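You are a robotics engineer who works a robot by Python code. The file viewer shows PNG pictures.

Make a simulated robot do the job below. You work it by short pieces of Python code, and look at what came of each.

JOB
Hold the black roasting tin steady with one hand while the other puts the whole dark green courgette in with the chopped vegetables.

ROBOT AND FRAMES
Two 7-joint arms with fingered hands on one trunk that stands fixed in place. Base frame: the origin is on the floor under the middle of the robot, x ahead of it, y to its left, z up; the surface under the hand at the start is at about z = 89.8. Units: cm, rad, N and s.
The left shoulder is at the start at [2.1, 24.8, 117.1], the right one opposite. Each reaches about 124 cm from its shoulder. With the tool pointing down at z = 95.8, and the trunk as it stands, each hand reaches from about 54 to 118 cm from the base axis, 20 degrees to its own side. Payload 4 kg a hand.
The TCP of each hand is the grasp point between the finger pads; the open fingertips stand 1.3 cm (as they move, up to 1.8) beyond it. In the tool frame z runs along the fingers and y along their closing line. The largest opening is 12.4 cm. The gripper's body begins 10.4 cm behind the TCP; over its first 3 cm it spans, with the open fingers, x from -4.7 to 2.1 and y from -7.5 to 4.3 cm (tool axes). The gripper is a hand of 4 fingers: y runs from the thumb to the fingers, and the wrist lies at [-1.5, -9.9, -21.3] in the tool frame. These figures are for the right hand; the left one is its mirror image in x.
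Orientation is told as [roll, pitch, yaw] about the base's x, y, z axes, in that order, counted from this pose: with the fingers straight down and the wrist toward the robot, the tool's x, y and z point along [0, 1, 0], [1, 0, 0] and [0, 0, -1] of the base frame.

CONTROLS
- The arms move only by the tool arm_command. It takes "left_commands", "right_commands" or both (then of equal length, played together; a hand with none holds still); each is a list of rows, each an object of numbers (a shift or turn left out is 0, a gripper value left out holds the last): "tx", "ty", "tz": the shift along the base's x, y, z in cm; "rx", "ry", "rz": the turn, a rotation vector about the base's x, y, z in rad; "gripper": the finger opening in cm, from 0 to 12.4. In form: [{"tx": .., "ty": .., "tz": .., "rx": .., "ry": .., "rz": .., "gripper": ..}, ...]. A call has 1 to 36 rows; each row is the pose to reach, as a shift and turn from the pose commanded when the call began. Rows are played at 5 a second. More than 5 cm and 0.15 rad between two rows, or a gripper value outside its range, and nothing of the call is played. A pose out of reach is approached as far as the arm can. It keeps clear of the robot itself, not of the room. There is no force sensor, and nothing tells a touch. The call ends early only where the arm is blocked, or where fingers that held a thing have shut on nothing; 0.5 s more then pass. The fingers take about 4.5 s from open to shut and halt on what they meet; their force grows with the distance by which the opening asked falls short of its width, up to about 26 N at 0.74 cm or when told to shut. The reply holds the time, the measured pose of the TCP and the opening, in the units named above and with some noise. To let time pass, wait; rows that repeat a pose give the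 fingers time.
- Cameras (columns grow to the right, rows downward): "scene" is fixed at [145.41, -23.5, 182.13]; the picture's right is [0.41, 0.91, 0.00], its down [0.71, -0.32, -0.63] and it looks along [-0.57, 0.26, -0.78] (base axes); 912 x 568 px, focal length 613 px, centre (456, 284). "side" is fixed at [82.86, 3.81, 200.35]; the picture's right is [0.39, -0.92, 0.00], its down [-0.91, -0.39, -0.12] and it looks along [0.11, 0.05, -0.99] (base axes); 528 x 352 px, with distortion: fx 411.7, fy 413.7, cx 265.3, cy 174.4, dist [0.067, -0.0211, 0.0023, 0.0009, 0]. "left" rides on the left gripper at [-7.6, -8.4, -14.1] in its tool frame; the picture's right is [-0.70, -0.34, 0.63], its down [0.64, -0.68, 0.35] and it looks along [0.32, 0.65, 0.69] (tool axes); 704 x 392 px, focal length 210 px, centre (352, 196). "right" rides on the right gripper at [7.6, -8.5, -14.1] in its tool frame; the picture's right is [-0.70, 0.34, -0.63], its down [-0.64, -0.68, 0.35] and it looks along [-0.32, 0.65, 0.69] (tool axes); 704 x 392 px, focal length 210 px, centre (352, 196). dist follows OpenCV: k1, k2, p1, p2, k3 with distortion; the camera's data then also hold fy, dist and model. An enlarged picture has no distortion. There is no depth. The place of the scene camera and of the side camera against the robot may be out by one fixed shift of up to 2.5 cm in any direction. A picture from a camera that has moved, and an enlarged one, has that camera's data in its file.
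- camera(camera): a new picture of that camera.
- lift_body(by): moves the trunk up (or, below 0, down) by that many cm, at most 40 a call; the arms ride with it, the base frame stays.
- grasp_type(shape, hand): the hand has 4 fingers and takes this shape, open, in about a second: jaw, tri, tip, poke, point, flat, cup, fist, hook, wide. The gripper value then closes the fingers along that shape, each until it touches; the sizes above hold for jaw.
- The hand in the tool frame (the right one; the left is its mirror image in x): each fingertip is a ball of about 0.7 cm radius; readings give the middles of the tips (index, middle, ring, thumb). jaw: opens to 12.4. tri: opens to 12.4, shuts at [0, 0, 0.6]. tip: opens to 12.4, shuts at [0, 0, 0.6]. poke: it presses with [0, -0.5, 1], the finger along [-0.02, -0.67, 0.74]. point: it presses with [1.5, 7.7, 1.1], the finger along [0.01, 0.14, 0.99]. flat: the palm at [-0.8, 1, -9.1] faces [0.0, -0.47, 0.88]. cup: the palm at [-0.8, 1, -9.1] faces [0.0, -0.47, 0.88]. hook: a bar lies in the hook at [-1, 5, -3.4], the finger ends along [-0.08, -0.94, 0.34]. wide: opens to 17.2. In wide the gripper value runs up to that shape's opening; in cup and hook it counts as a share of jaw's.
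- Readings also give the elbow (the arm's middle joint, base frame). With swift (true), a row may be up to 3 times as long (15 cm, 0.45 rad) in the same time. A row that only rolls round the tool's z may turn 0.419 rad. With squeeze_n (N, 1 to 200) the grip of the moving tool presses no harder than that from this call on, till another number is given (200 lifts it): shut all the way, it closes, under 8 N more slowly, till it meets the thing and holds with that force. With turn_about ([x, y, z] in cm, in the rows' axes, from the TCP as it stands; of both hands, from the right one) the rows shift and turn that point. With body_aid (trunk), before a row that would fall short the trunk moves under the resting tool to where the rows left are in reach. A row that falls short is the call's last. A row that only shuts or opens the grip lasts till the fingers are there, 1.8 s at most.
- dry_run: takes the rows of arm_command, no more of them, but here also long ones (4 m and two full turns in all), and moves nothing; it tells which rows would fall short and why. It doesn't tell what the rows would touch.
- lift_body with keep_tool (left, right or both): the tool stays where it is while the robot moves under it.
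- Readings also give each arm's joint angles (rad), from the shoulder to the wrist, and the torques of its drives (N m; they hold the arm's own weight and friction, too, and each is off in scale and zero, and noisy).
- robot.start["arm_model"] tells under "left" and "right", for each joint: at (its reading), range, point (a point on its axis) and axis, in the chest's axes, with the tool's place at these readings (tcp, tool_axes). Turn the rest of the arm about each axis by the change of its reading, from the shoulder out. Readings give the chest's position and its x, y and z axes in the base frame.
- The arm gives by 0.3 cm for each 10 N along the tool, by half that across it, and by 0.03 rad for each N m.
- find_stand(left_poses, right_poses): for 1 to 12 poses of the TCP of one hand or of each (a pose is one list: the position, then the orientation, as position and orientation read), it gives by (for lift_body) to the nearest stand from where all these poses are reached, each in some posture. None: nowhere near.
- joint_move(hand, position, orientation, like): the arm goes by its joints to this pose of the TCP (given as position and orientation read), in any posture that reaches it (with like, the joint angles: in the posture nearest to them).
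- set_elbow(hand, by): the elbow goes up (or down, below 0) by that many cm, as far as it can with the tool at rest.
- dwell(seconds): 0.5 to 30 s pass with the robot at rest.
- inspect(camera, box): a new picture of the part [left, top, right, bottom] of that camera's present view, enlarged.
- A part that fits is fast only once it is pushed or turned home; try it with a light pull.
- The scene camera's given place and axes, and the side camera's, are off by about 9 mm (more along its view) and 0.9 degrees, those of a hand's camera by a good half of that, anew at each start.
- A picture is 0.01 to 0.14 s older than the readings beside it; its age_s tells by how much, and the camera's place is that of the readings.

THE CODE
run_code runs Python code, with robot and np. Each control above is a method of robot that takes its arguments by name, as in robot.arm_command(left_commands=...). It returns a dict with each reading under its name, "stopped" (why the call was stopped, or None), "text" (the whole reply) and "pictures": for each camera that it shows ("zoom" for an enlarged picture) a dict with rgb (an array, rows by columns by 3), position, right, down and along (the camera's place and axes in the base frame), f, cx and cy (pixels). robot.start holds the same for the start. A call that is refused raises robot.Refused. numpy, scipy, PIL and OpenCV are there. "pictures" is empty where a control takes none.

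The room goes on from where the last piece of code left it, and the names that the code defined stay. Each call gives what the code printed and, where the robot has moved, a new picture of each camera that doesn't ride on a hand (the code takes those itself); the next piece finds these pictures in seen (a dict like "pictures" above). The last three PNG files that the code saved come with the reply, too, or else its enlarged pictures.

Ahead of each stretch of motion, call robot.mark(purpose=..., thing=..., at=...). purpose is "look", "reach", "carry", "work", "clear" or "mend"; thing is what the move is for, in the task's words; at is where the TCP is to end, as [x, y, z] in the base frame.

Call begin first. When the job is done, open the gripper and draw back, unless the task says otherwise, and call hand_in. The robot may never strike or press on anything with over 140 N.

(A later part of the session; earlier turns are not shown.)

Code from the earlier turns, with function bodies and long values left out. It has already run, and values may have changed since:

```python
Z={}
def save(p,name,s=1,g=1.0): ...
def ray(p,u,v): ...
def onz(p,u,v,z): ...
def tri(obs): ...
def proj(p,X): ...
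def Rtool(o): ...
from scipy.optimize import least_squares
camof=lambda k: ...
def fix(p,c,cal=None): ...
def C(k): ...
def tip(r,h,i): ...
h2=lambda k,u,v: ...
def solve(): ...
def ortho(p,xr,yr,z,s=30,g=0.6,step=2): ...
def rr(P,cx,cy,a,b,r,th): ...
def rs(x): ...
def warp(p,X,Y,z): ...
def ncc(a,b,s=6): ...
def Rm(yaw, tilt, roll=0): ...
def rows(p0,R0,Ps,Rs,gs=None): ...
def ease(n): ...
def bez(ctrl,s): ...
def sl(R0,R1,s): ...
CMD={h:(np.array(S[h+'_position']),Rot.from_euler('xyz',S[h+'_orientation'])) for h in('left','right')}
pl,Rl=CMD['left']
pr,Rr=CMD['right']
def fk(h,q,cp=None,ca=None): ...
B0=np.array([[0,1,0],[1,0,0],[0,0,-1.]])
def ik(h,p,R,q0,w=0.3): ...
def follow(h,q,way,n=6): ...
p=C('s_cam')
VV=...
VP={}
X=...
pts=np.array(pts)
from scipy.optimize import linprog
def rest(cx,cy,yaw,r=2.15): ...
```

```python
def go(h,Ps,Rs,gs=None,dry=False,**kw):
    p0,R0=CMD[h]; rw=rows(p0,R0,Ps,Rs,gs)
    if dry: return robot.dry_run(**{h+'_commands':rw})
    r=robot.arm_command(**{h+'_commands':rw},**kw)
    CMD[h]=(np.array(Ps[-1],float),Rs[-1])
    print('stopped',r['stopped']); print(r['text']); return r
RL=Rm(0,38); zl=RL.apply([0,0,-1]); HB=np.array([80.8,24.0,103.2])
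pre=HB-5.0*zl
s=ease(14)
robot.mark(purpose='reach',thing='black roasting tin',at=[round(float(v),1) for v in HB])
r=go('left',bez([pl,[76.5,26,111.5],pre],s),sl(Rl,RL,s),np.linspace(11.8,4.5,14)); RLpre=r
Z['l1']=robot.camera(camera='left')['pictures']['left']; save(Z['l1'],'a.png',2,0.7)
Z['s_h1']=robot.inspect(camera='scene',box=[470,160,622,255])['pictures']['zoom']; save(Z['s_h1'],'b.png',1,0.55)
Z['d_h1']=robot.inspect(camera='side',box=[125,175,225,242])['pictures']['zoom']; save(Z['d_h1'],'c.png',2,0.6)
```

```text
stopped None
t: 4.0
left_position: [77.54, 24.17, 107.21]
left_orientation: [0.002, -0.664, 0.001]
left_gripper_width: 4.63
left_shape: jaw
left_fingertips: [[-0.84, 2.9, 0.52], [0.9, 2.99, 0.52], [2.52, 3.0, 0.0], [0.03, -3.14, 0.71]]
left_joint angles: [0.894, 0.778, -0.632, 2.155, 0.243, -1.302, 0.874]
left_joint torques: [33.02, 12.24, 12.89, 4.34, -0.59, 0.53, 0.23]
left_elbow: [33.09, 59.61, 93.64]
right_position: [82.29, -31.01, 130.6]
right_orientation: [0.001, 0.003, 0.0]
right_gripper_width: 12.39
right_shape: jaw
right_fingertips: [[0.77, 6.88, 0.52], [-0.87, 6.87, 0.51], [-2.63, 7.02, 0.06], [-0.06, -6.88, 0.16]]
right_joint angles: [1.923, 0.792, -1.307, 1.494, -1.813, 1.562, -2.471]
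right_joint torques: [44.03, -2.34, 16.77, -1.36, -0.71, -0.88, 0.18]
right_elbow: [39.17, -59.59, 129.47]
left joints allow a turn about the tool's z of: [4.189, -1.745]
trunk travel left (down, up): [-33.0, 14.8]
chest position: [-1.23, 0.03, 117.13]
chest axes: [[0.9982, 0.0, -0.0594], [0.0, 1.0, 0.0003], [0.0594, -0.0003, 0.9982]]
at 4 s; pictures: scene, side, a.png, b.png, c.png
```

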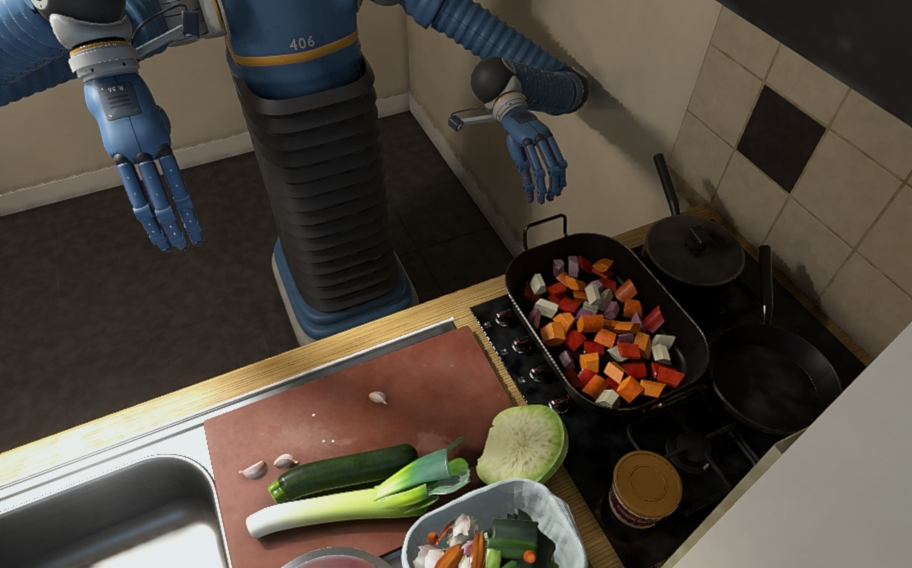

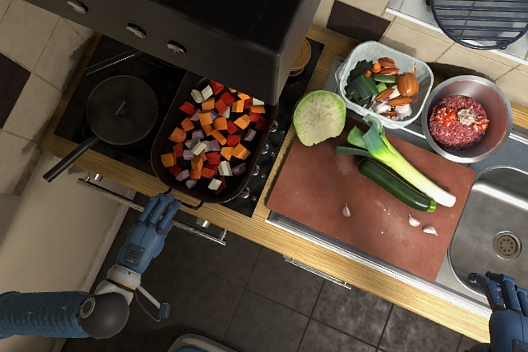

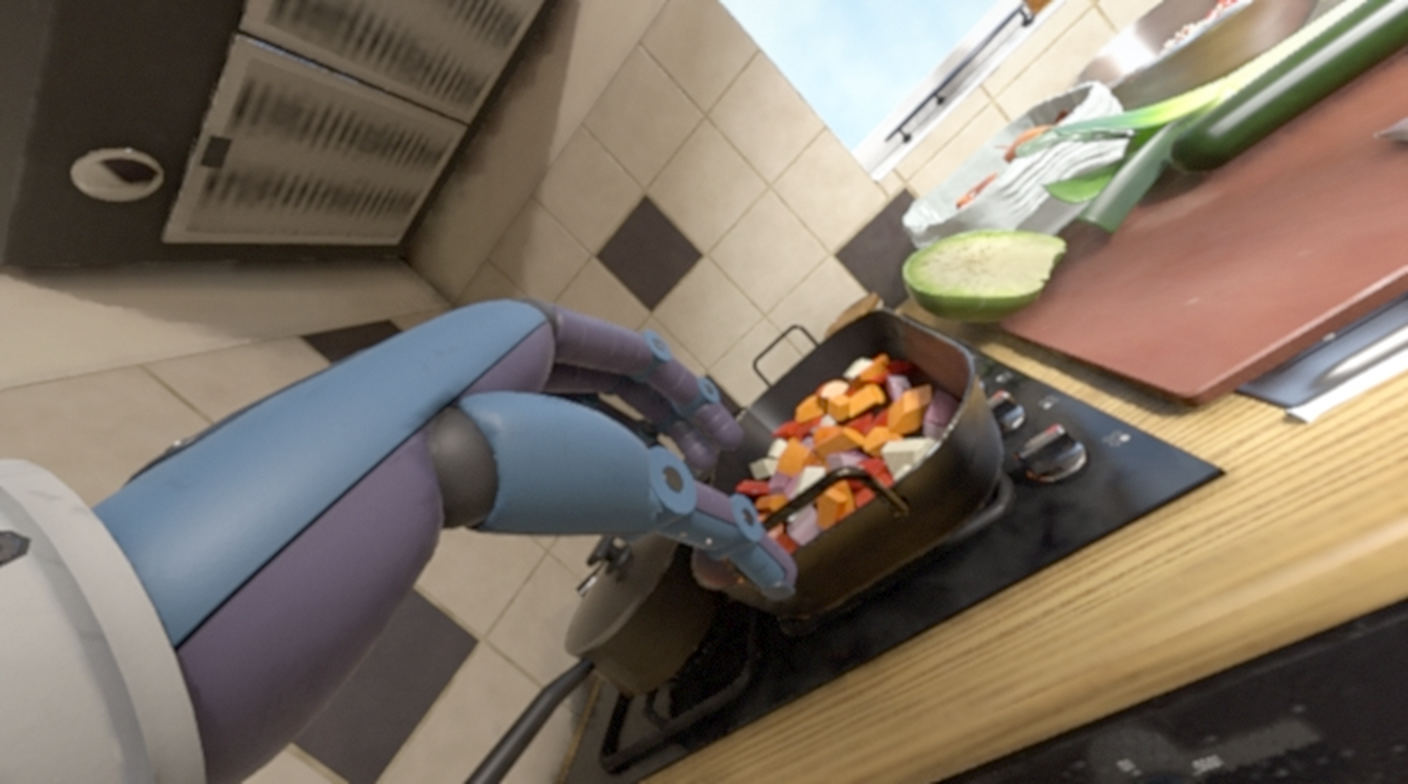

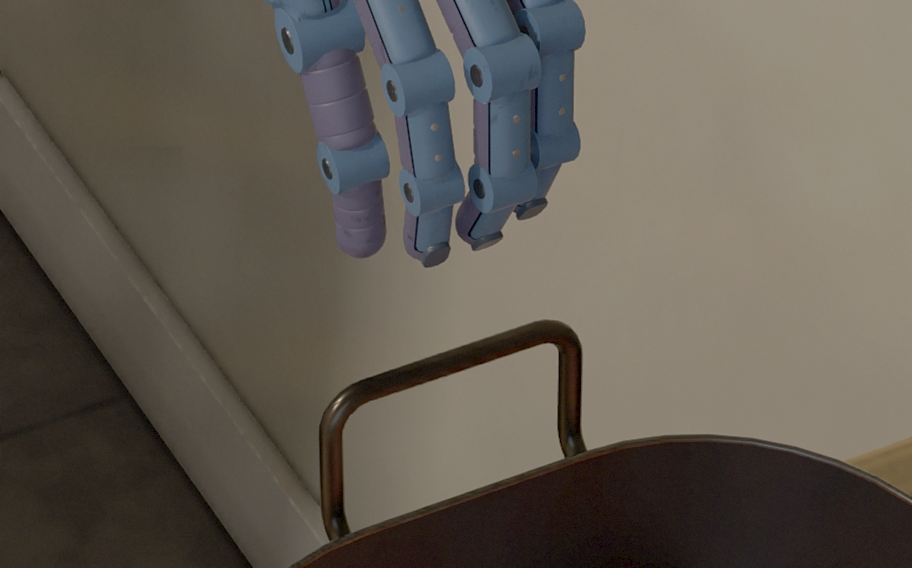

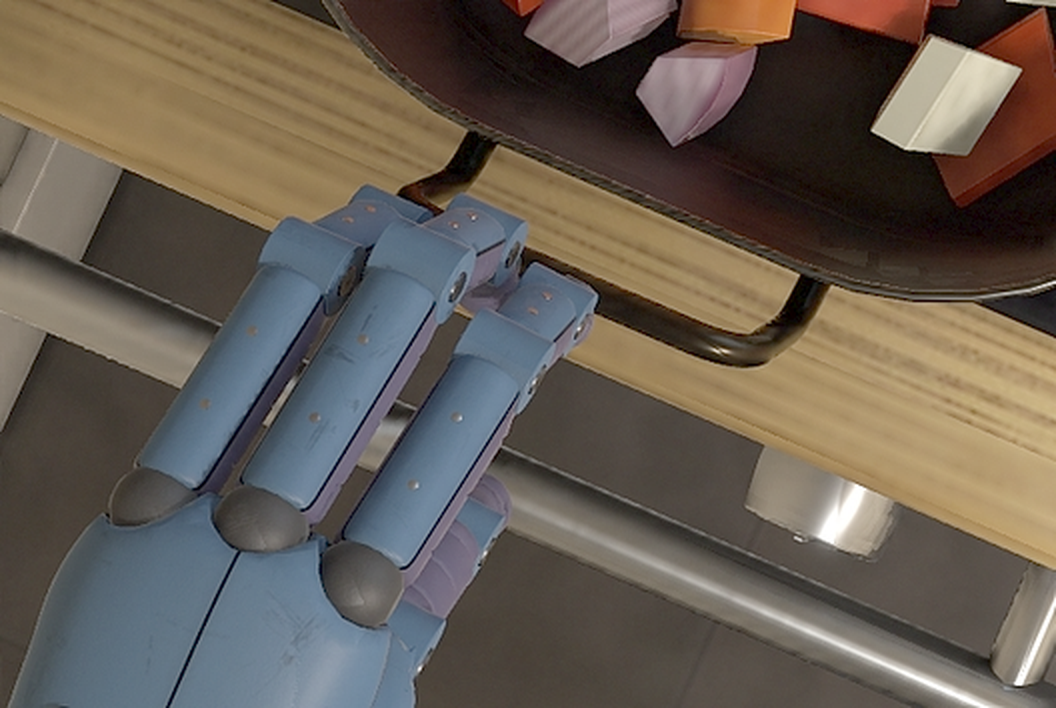

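```python
Z['s_e']=robot.inspect(camera='scene',box=[500,45,652,140])['pictures']['zoom']; save(Z['s_e'],'a.png',1,0.55)
p=C('s_e'); X=np.array(r['left_elbow']); print(proj(p,X),p['f']/((X-p['position'])@p['along']),proj(p,[33.1,68.3,93.6]))
Z['l_h']=robot.inspect(camera='left',box=[310,190,526,310])['pictures']['zoom']; save(Z['l_h'],'b.png',2,0.6)
Z['l_h2']=robot.inspect(camera='left',box=[470,135,686,255])['pictures']['zoom']; save(Z['l_h2'],'c.png',2,0.7)
for i in range(4): print(tip(r,'left',i).round(2),proj(C('s_h1'),tip(r,'left',i)).round(1),2*proj(C('l_h'),tip(r,'left',i)).round(1))
for X in ([80.8,20.5,103.2],[80.8,24,103.2]): print(2*proj(C('l_h'),X).round(1))
for X in ([83.82,8.22,90.03],[88.51,9.22,90.3],[94.55,-.33,91.14]): print(2*proj(C('l_h2'),X).round(1))
```

```text
[400.06355363 258.32372774] 23.554567968066312 [573.29227905 212.83634589]
[ 80.15  23.33 108.59] [428.3 237.4] [352.2 177.8]
[ 80.21  25.07 108.64] [481.3 220.8] [265.  246.2]
[ 79.9   26.69 109.06] [525.4 188.1] [165.8 302.6]
[ 75.5   24.2  104.72] [363.3 229.3] [498.4 619.6]
[758.  292.8]
[572.8 427.2]
[935.6 661. ]
[604.4 554. ]
[826.8 105.4]
at 4 s; pictures: a.png, b.png, c.png
```

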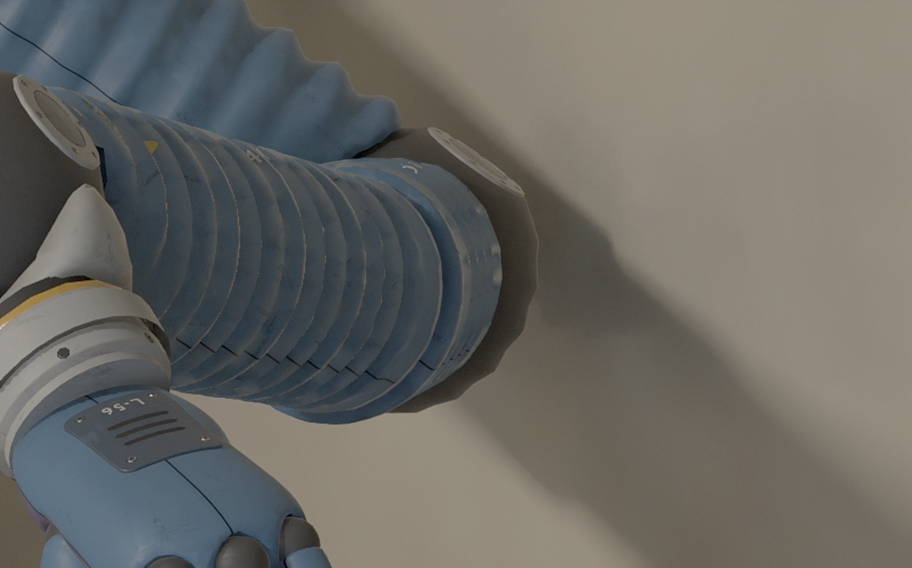

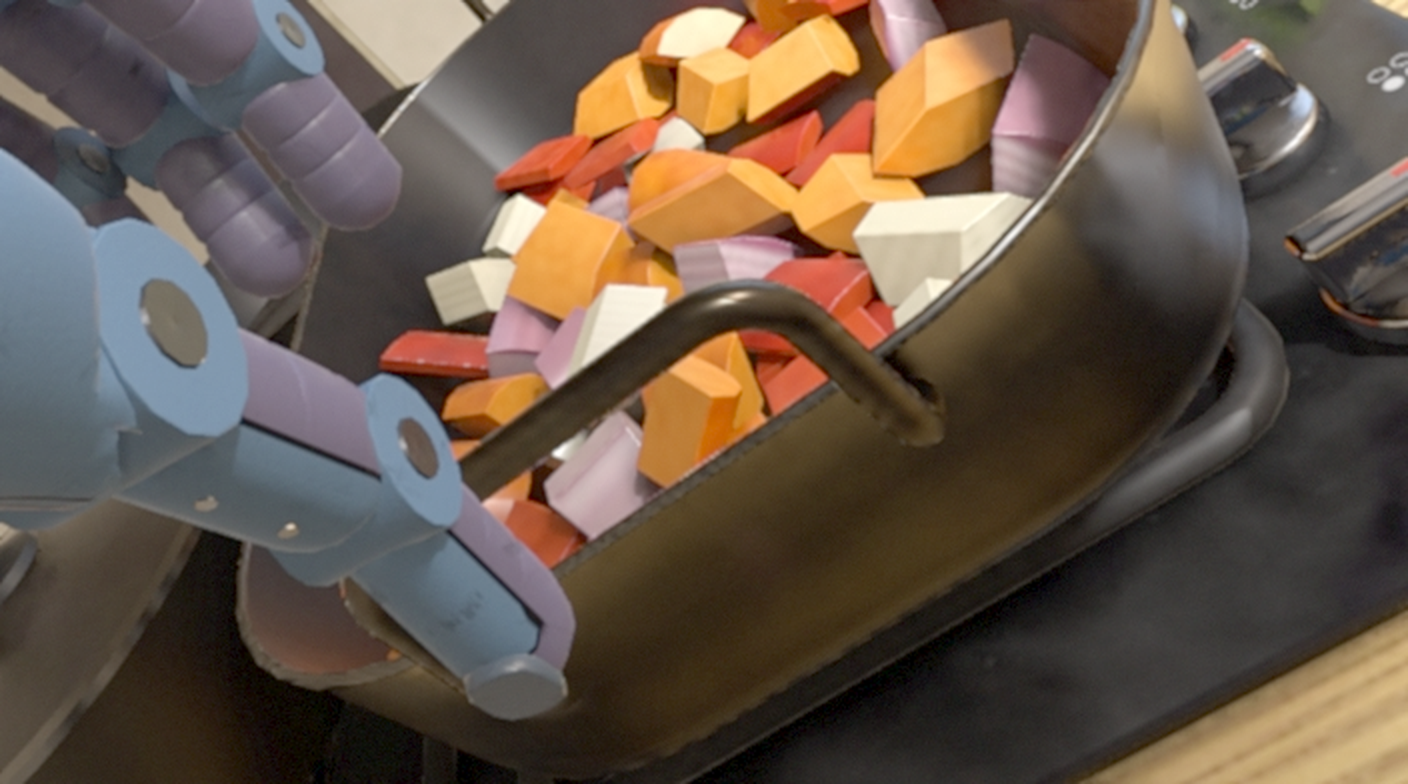

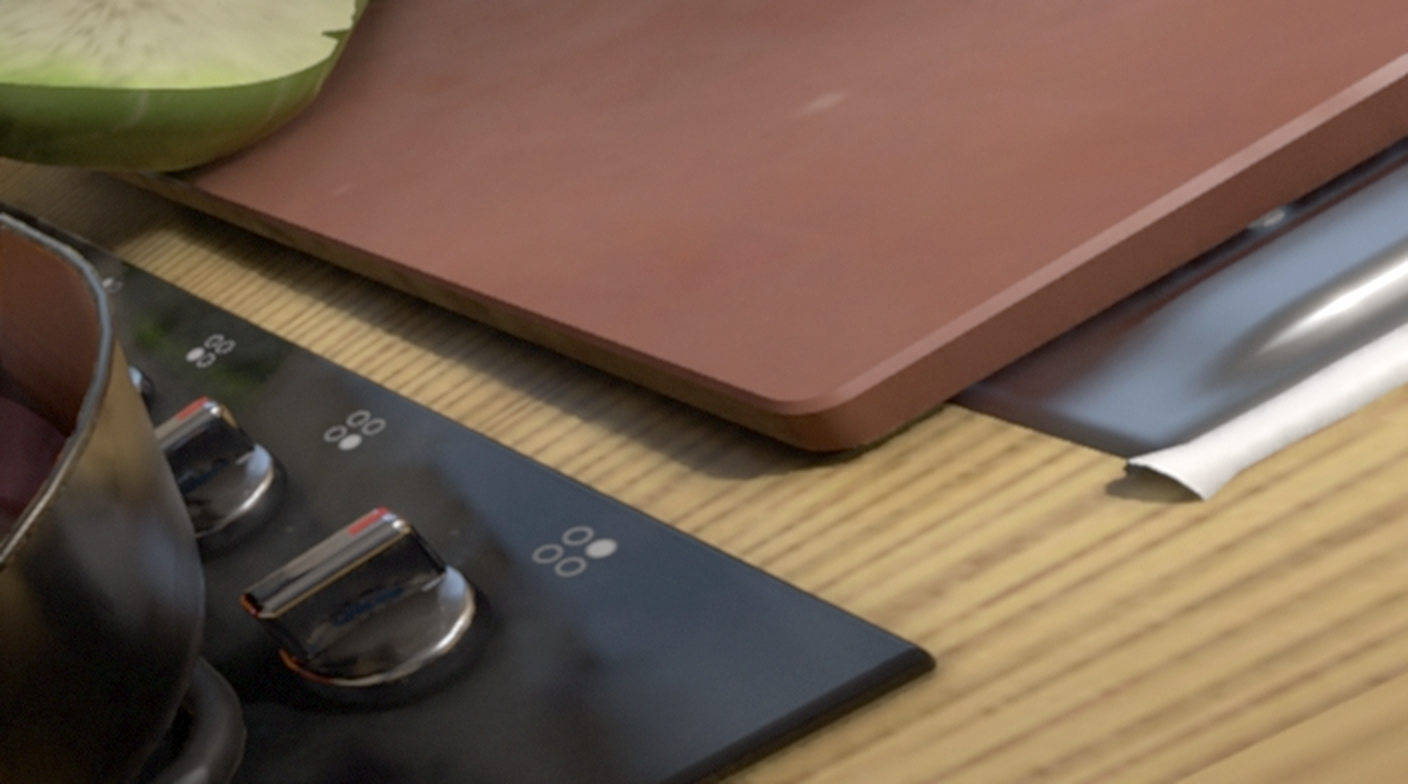

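```python
def plane(k,a,b):
    o,d1=ray(C(k),*a);_,d2=ray(C(k),*b); n=np.cross(d1,d2); n/=np.linalg.norm(n); return n,n@o
PL=[plane('l_h',(490/2,462/2),(680/2,333/2)),plane('s_h1',(380,385),(520,339)),plane('d_h1',(610/2,305/2),(700/2,339/2))]
A=np.array([[n[0],n[2]] for n,c in PL]); b=np.array([c-n[1]*24.2 for n,c in PL]); xz=np.linalg.lstsq(A,b,rcond=None)[0]; print(xz,A@xz-b)
assert abs(xz[0]-80.8)<0.4 and abs(xz[1]-103.2)<0.4
off=np.array(RLpre['left_position'])-CMD['left'][0]
T=np.array([xz[0],24.1,xz[1]])-0.4*zl-0.6*off
robot.mark(purpose='reach',thing='black roasting tin',at=[round(float(v),1) for v in T])
s=ease(6)
Ps=list(bez([CMD['left'][0],T],s))+[T]
r=go('left',Ps,[RL]*7,[4.2,3.9,3.6,3.3,3.0,2.7,0],squeeze_n=12)
Z['l_h3']=robot.inspect(camera='left',box=[290,170,506,290])['pictures']['zoom']; save(Z['l_h3'],'a.png',2,0.6)
Z['s_h2']=robot.inspect(camera='scene',box=[470,160,622,255])['pictures']['zoom']; save(Z['s_h2'],'b.png',1,0.55)
```

```text
[ 80.55027714 103.54855578] [ 0.07313479 -0.10387584 -0.11477125]
stopped None
t: 7.2
left_position: [80.11, 23.95, 103.91]
left_orientation: [0.002, -0.664, -0.001]
left_gripper_width: 0.45
left_shape: jaw
left_fingertips: [[-0.83, 1.0, 0.5], [0.98, 1.07, 0.4], [2.46, 0.88, 0.11], [0.1, -0.7, 0.51]]
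left_joint angles: [0.871, 0.761, -0.66, 2.093, 0.197, -1.232, 0.881]
left_joint torques: [33.81, 12.65, 14.16, 4.27, -0.74, 0.38, 0.18]
left_elbow: [32.68, 58.81, 92.5]
right_position: [82.28, -31.03, 130.61]
right_orientation: [0.001, 0.003, 0.0]
right_gripper_width: 12.39
right_shape: jaw
right_fingertips: [[0.77, 6.88, 0.52], [-0.87, 6.87, 0.51], [-2.63, 7.02, 0.06], [-0.06, -6.88, 0.16]]
right_joint angles: [1.925, 0.792, -1.307, 1.494, -1.813, 1.562, -2.471]
right_joint torques: [43.49, -3.52, 14.99, -0.61, -0.63, -1.1, 0.22]
right_elbow: [39.17, -59.59, 129.47]
left joints allow a turn about the tool's z of: [4.189, -1.92]
trunk travel left (down, up): [-33.0, 14.8]
chest position: [-1.24, 0.02, 117.1]
chest axes: [[0.9982, 0.0, -0.0594], [0.0, 1.0, 0.0003], [0.0594, -0.0003, 0.9982]]
at 7 s; pictures: scene, side, a.png, b.png
```

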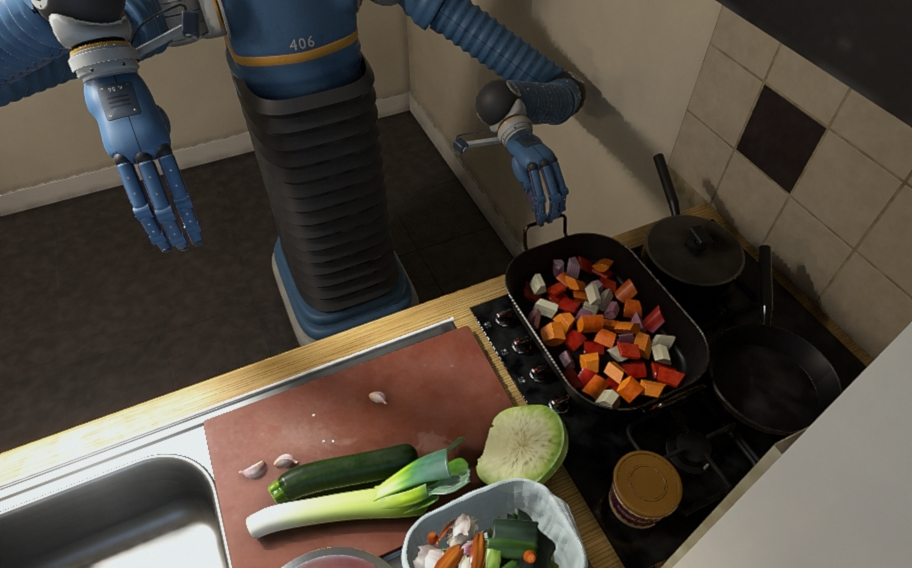

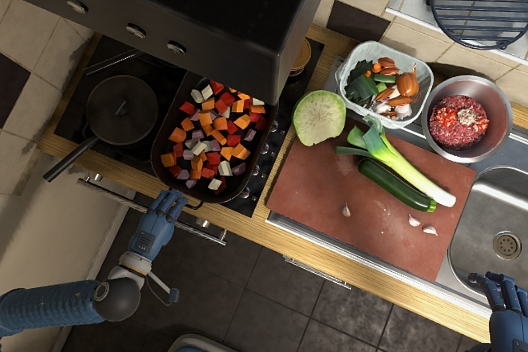

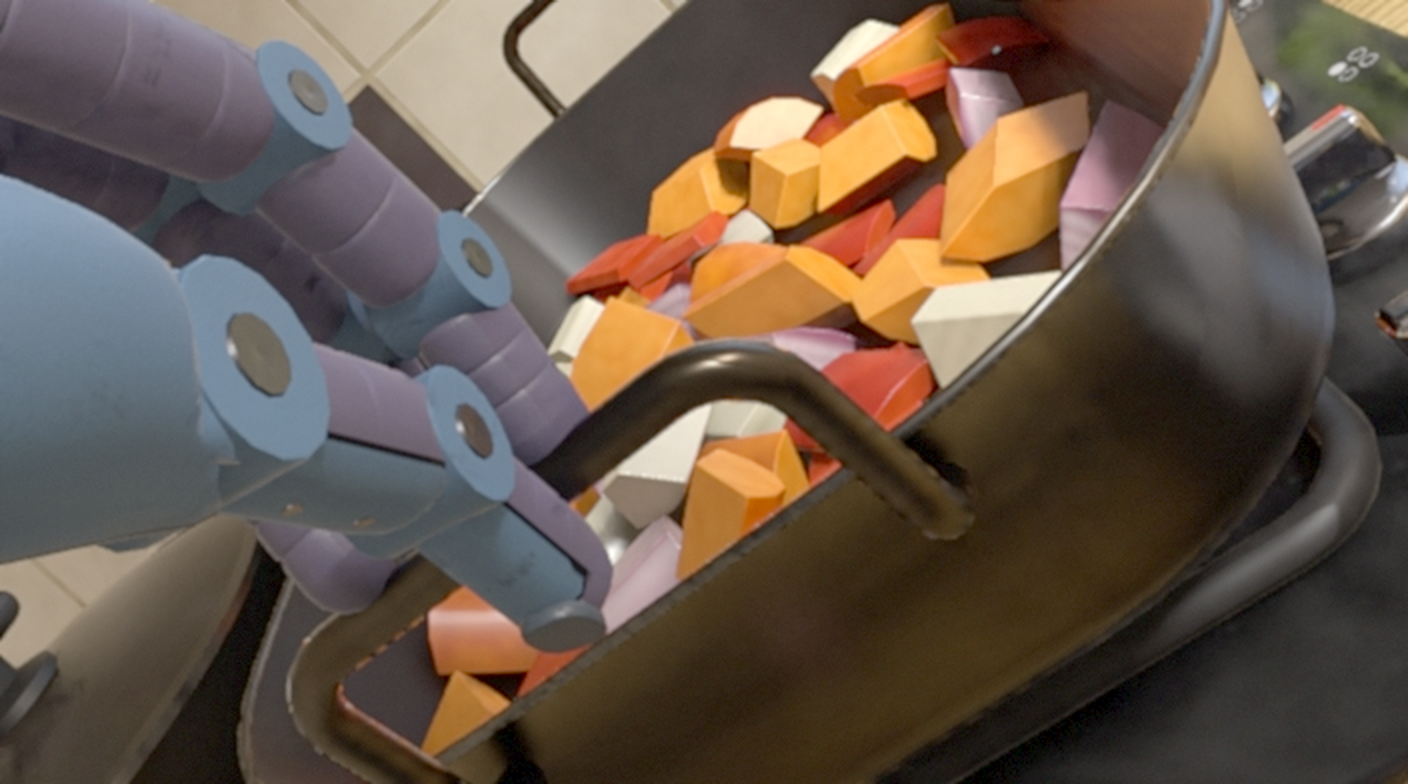

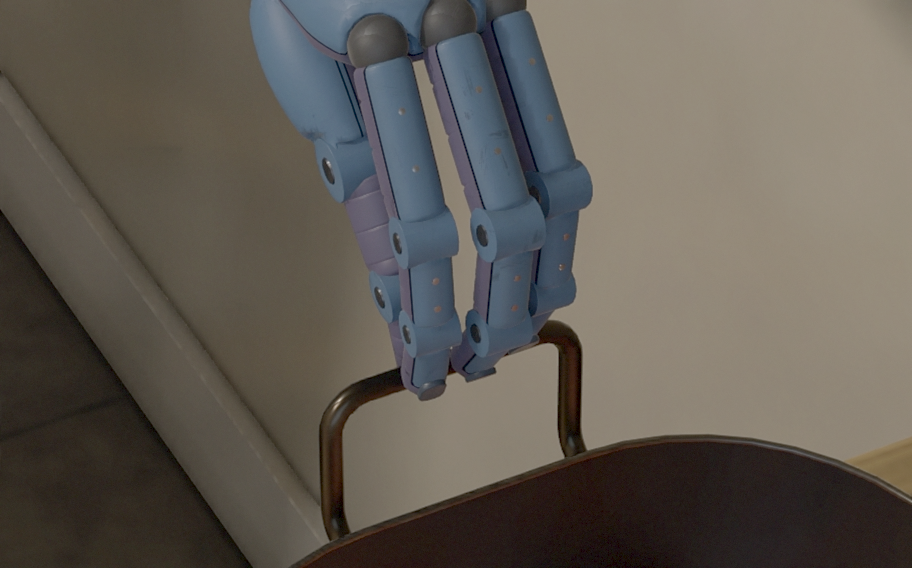

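```python
RLgrip=r
J={'iD':[('s_h1',409,192),h2('d_h1',581,325),h2('l_h',290,30)],'mD':[('s_h1',481,188),h2('d_h1',514,252)],'iP':[('s_h1',391,90),h2('d_h1',532,385)],'mP':[('s_h1',476,75),h2('d_h1',455,288)],
'rD':[('s_h1',533,146),h2('l_h',92,157)],'tD':[('s_h1',326,169),h2('l_h',417,447)],'tP':[('s_h1',289,41),h2('l_h',173,323)],
'iT':[('s_h1',425,240),h2('l_h',352,180)],'mT':[('s_h1',478,223),h2('l_h',265,249)],'tT':[('s_h1',361,235),h2('l_h',505,622)]}
Rt=Rtool(RLpre['left_orientation'])
for n,o in J.items():
    X,e=tri([(C(k),u,v) for k,u,v in o]); print(n,(Rt.T@(X-RLpre['left_position'])).round(2),e)
# cross-sections from the silhouettes in the z=93 top views
def circ(y,edges):
    def f(c):
        out=[]
        for k,x,sg,m in edges:
            o=C(k)['position']; P=np.array([x,y,93.]); n=np.cross(P-o,[m,1,0]); n/=np.linalg.norm(n); n*=np.sign(n[0])
            out.append(n@(P-[c[0],y,c[1]])-sg*c[2])
        return out
    s=least_squares(f,[106,93,2]); return s.x.round(2),s.fun.round(2)
px=lambda v:118-v/30
print('courgette y-24',circ(-24,[('d_c2',px(440),-1,.22),('d_c2',px(302),1,.22),('r_c',px(444),-1,.22),('r_c',px(292),1,.22),('s_c',px(447),-1,.22),('s_c',px(299),1,.22)]))
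print('leek y-24',circ(-24,[('d_c2',px(273),-1,.29),('d_c2',px(146),1,.37),('r_c',px(283),-1,.29),('r_c',px(146),1,.37),('s_c',px(271),-1,.29),('s_c',px(142),1,.37)]))
```

```text
iD [-1.75  4.2  -1.16] [0.03, 0.03, 0.02]
mD [ 0.14  4.86 -0.72] [0.02, 0.02]
iP [-1.9   4.8  -4.16] [0.0, 0.0]
mP [ 0.1   6.18 -4.03] [0.01, 0.01]
rD [ 2.    4.92 -1.39] [0.05, 0.05]
tD [-1.2  -2.02 -1.61] [0.06, 0.06]
tP [-1.6  -1.72 -5.64] [0.04, 0.04]
iT [-0.88  2.84  0.54] [0.06, 0.06]
mT [0.86 2.92 0.53] [0.06, 0.06]
tT [-0.02 -3.18  0.84] [0.05, 0.05]
courgette y-24 (array([105.62,  93.07,   2.16]), array([-0.03, -0.  ,  0.06, -0.04, -0.03,  0.04]))
leek y-24 (array([111.02,  92.73,   1.88]), array([ 0.  ,  0.08,  0.05, -0.11, -0.05,  0.02]))
at 7 s; pictures: none, as the robot has not moved
```

```python
RG=Rm(-12.2,14); MG=RG.as_matrix()@B0
CC=np.array([105.95,-22.5,93.07])
TG=CC-MG@np.array([0,0.35,0.45]); preG=TG-4.5*MG[:,2]
print(TG,preG)
s=ease(16)
robot.mark(purpose='reach',thing='dark green courgette',at=[round(float(v),1) for v in TG])
r=go('right',bez([pr,preG-11*MG[:,2],preG],s),sl(Rr,RG,s),np.linspace(12,5.6,16)); RRpre=r
Z['r1']=robot.camera(camera='right')['pictures']['right']
Z['r_g']=robot.inspect(camera='right',box=[190,110,490,310])['pictures']['zoom']; save(Z['r_g'],'a.png',2,0.6)
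Z['s_g']=robot.inspect(camera='scene',box=[250,400,450,525])['pictures']['zoom']; save(Z['s_g'],'b.png',1,0.6)
Z['l_g']=robot.inspect(camera='left',box=[524,0,704,100])['pictures']['zoom']; save(Z['l_g'],'c.png',1,0.6)
for i in range(4): print(tip(r,'right',i).round(2),proj(C('s_g'),tip(r,'right',i)).round(1),2*proj(C('r_g'),tip(r,'right',i)).round(1))
for X in ([98.88,-24.56,91.04],[99.48,-23.18,91.0],[100.78,-29.25,91.68]): print(2*proj(C('r_g'),X).round(1))
```

```text
[105.5116599  -22.40522752  93.42196041] [104.44759752 -22.17516909  97.78829118]
stopped None
t: 11.5
left_position: [80.32, 24.03, 104.04]
left_orientation: [0.002, -0.664, 0.001]
left_gripper_width: 0.49
left_shape: jaw
left_fingertips: [[-0.82, 1.0, 0.4], [0.98, 1.07, 0.4], [2.52, 0.9, 0.04], [0.1, -0.7, 0.51]]
left_joint angles: [0.871, 0.761, -0.658, 2.094, 0.197, -1.234, 0.881]
left_joint torques: [32.42, 13.45, 14.44, 3.25, -1.08, 0.14, 0.32]
left_elbow: [32.68, 58.81, 92.5]
right_position: [104.23, -22.16, 97.95]
right_orientation: [-0.008, -0.24, -0.21]
right_gripper_width: 5.6
right_shape: jaw
right_fingertips: [[0.83, 3.44, 0.53], [-0.89, 3.52, 0.49], [-2.54, 3.62, 0.01], [-0.02, -3.62, 0.62]]
right_joint angles: [1.585, 0.518, -1.499, 1.19, -2.375, 1.08, -2.075]
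right_joint torques: [53.0, 2.8, 18.21, 1.7, -0.89, -0.8, 0.13]
right_elbow: [49.03, -47.5, 115.69]
right joints allow a turn about the tool's z of: [1.745, -0.698]
trunk travel left (down, up): [-33.0, 14.8]
chest position: [-1.26, 0.12, 117.08]
chest axes: [[0.9982, 0.0, -0.0601], [0.0, 1.0, -0.0005], [0.0601, 0.0005, 0.9982]]
[107.79 -22.08  98.25] [460.1 297.6] [738.2 383.2]
[107.5  -23.77  98.32] [404.6 310.1] [787.8 422.2]
[107.14 -25.38  98.82] [348.6 313.9] [845. 453.]
[100.93 -21.48  96.49] [417.7 131.3] [642.  669.8]
[587.8 864.2]
[542.4 822.4]
[753.2 813.8]
at 12 s; pictures: scene, side, a.png, b.png, c.png
```

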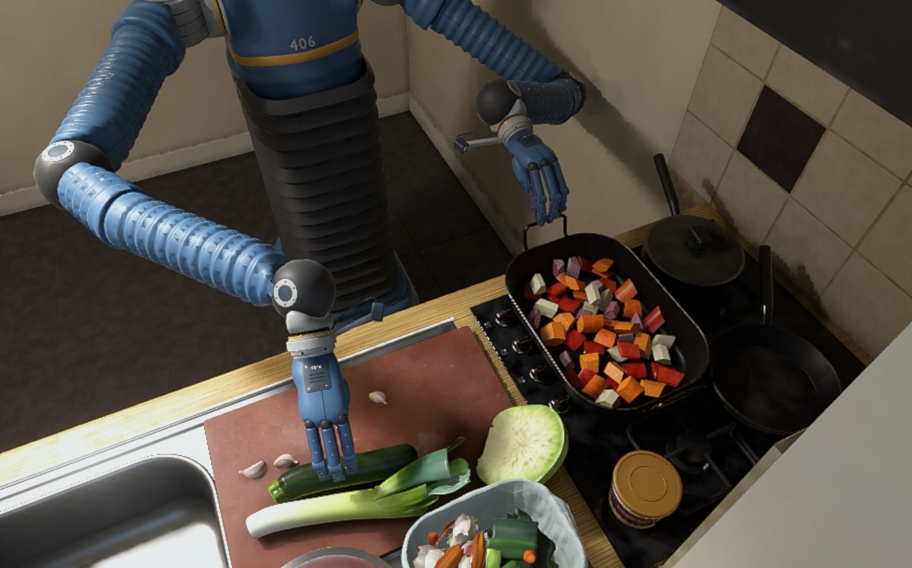

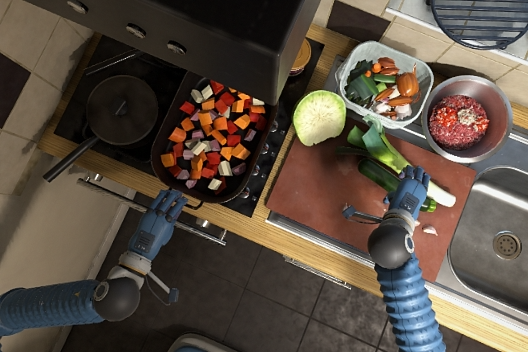

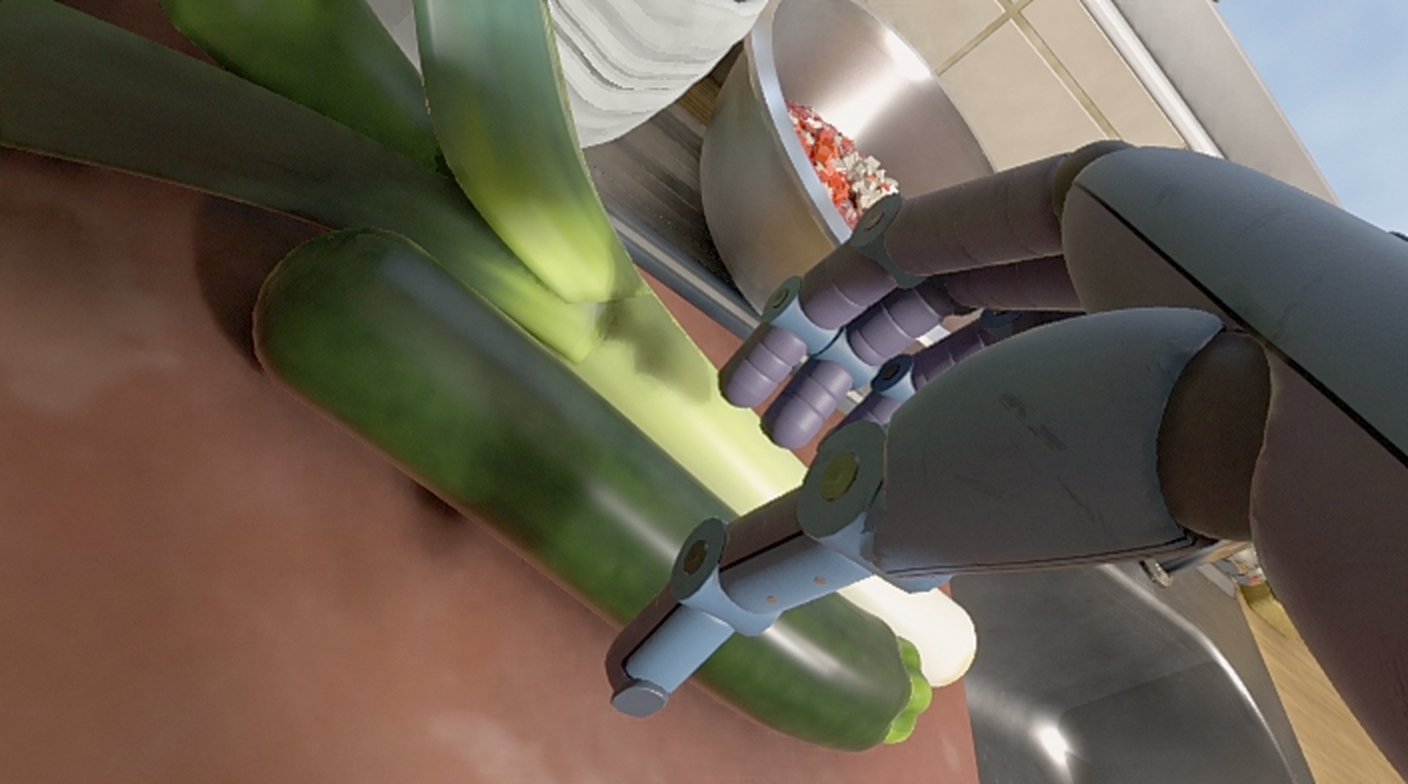

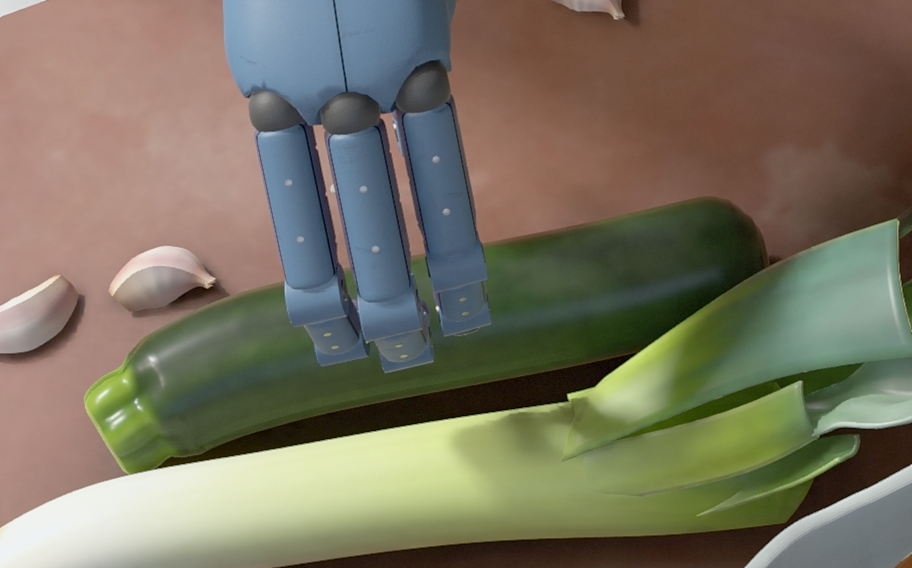

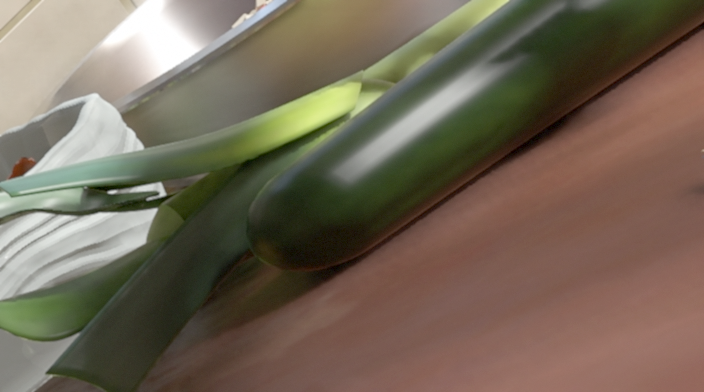

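```python
ax=np.array([0.211,0.977,0])
def dist_axis(k,u,v,c=CC):
    o,d=ray(C(k),u,v); n=np.cross(d,ax); n/=np.linalg.norm(n); return round(float((o-c)@n),2),n.round(2)
for u,v in ((480,527),(580,600),(640,424),(720,502)): print(dist_axis('r_g',u/2,v/2))
for u,v in ((500,240),(420,256),(450,388),(520,374)): print(dist_axis('s_g',u,v))
for u,v in ((500,160),(600,93),(440,52),(490,14)): print(dist_axis('l_g',u,v))
Z['r_g2']=robot.inspect(camera='right',box=[240,240,420,340])['pictures']['zoom']; save(Z['r_g2'],'a.png',2,0.7)
for X in ([98.88,-24.56,91.04],[99.48,-23.18,91.0],[100.78,-29.25,91.68],tip(r,'right',3)): print(2*proj(C('r_g2'),X).round(1))
Z['d_g']=robot.inspect(camera='side',box=[365,150,455,210])['pictures']['zoom']; save(Z['d_g'],'b.png',2,0.6)
for i in range(4): print(2*proj(C('d_g'),tip(r,'right',i)).round(1))
```

```text
(-1.86, array([ 0.8 , -0.17,  0.57]))
(-1.9, array([ 0.81, -0.17,  0.57]))
(2.63, array([ 0.67, -0.15,  0.73]))
(2.38, array([ 0.68, -0.15,  0.72]))
(-2.14, array([ 0.88, -0.19, -0.43]))
(-2.14, array([ 0.88, -0.19, -0.43]))
(2.16, array([ 0.9 , -0.19, -0.39]))
(2.18, array([ 0.9 , -0.19, -0.39]))
(-2.14, array([ 0.36, -0.08,  0.93]))
(-2.17, array([ 0.36, -0.08,  0.93]))
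(2.28, array([ 0.28, -0.06,  0.96]))
(2.29, array([ 0.28, -0.06,  0.96]))
[550.4 708.4]
[459.8 625. ]
[880.4 607.6]
[658.6 320.2]
[426.4 304.2]
[498.6 348.4]
[573.2 392.2]
[256.8 600.2]
at 12 s; pictures: a.png, b.png
```

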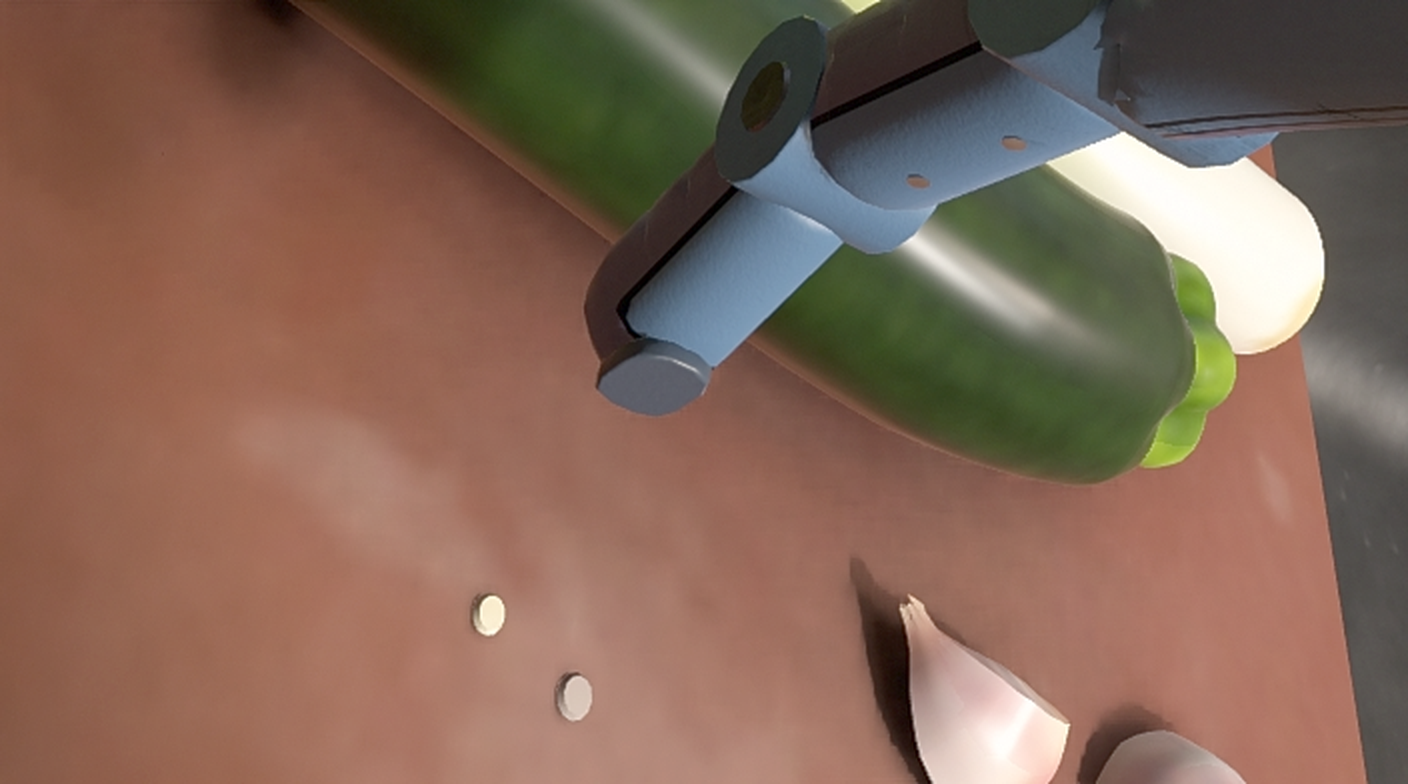

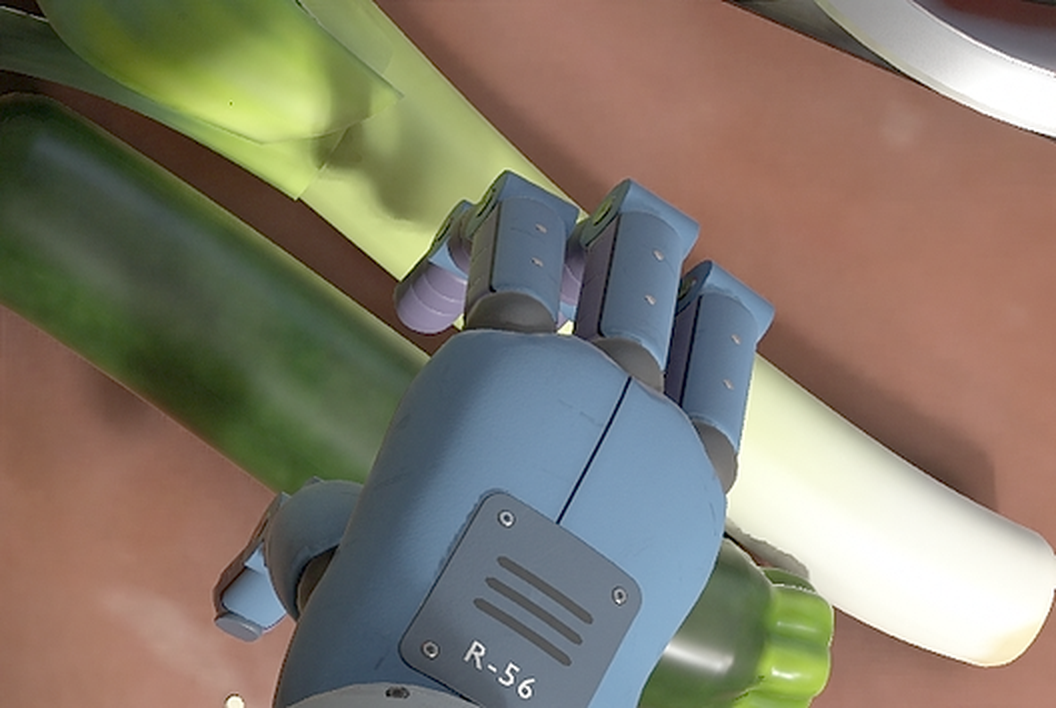

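```python
TG2=TG+np.array([0.15,-0.03,-0.03])
robot.mark(purpose='reach',thing='dark green courgette',at=[round(float(v),1) for v in TG2])
s=ease(7)
Ps=list(bez([preG,preG+1.2*MG[:,2]+[0.3,-0.06,0],TG2],s))+[TG2]
r=go('right',Ps,[RG]*8,[5.6]*7+[0],squeeze_n=16); RRg=r
Z['r_g3']=robot.inspect(camera='right',box=[190,110,490,310])['pictures']['zoom']; save(Z['r_g3'],'a.png',2,0.6)
Z['s_g3']=robot.inspect(camera='scene',box=[230,380,510,560])['pictures']['zoom']; save(Z['s_g3'],'b.png',1,0.6)
```

```text
stopped None
t: 14.6
left_position: [80.31, 24.06, 104.03]
left_orientation: [0.0, -0.664, 0.001]
left_gripper_width: 0.45
left_shape: jaw
left_fingertips: [[-0.82, 1.0, 0.4], [0.98, 1.07, 0.4], [2.53, 0.97, 0.09], [0.1, -0.7, 0.51]]
left_joint angles: [0.871, 0.761, -0.658, 2.094, 0.197, -1.234, 0.881]
left_joint torques: [32.76, 13.68, 13.6, 3.36, -0.97, 0.25, 0.25]
left_elbow: [32.68, 58.81, 92.5]
right_position: [105.35, -22.38, 93.54]
right_orientation: [-0.008, -0.24, -0.208]
right_gripper_width: 4.27
right_shape: jaw
right_fingertips: [[0.88, 2.92, 0.49], [-0.95, 2.98, 0.54], [-2.42, 3.06, -0.02], [-0.1, -2.55, 0.86]]
right_joint angles: [1.545, 0.497, -1.513, 1.138, -2.402, 1.023, -2.065]
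right_joint torques: [52.56, 4.25, 17.51, 1.73, -0.77, -0.58, 0.26]
right_elbow: [49.2, -46.41, 113.74]
right joints allow a turn about the tool's z of: [1.571, -0.524]
trunk travel left (down, up): [-33.0, 14.8]
chest position: [-1.25, 0.14, 117.08]
chest axes: [[0.9982, 0.0, -0.0601], [0.0, 1.0, -0.0006], [0.0601, 0.0006, 0.9982]]
at 15 s; pictures: scene, side, a.png, b.png
```

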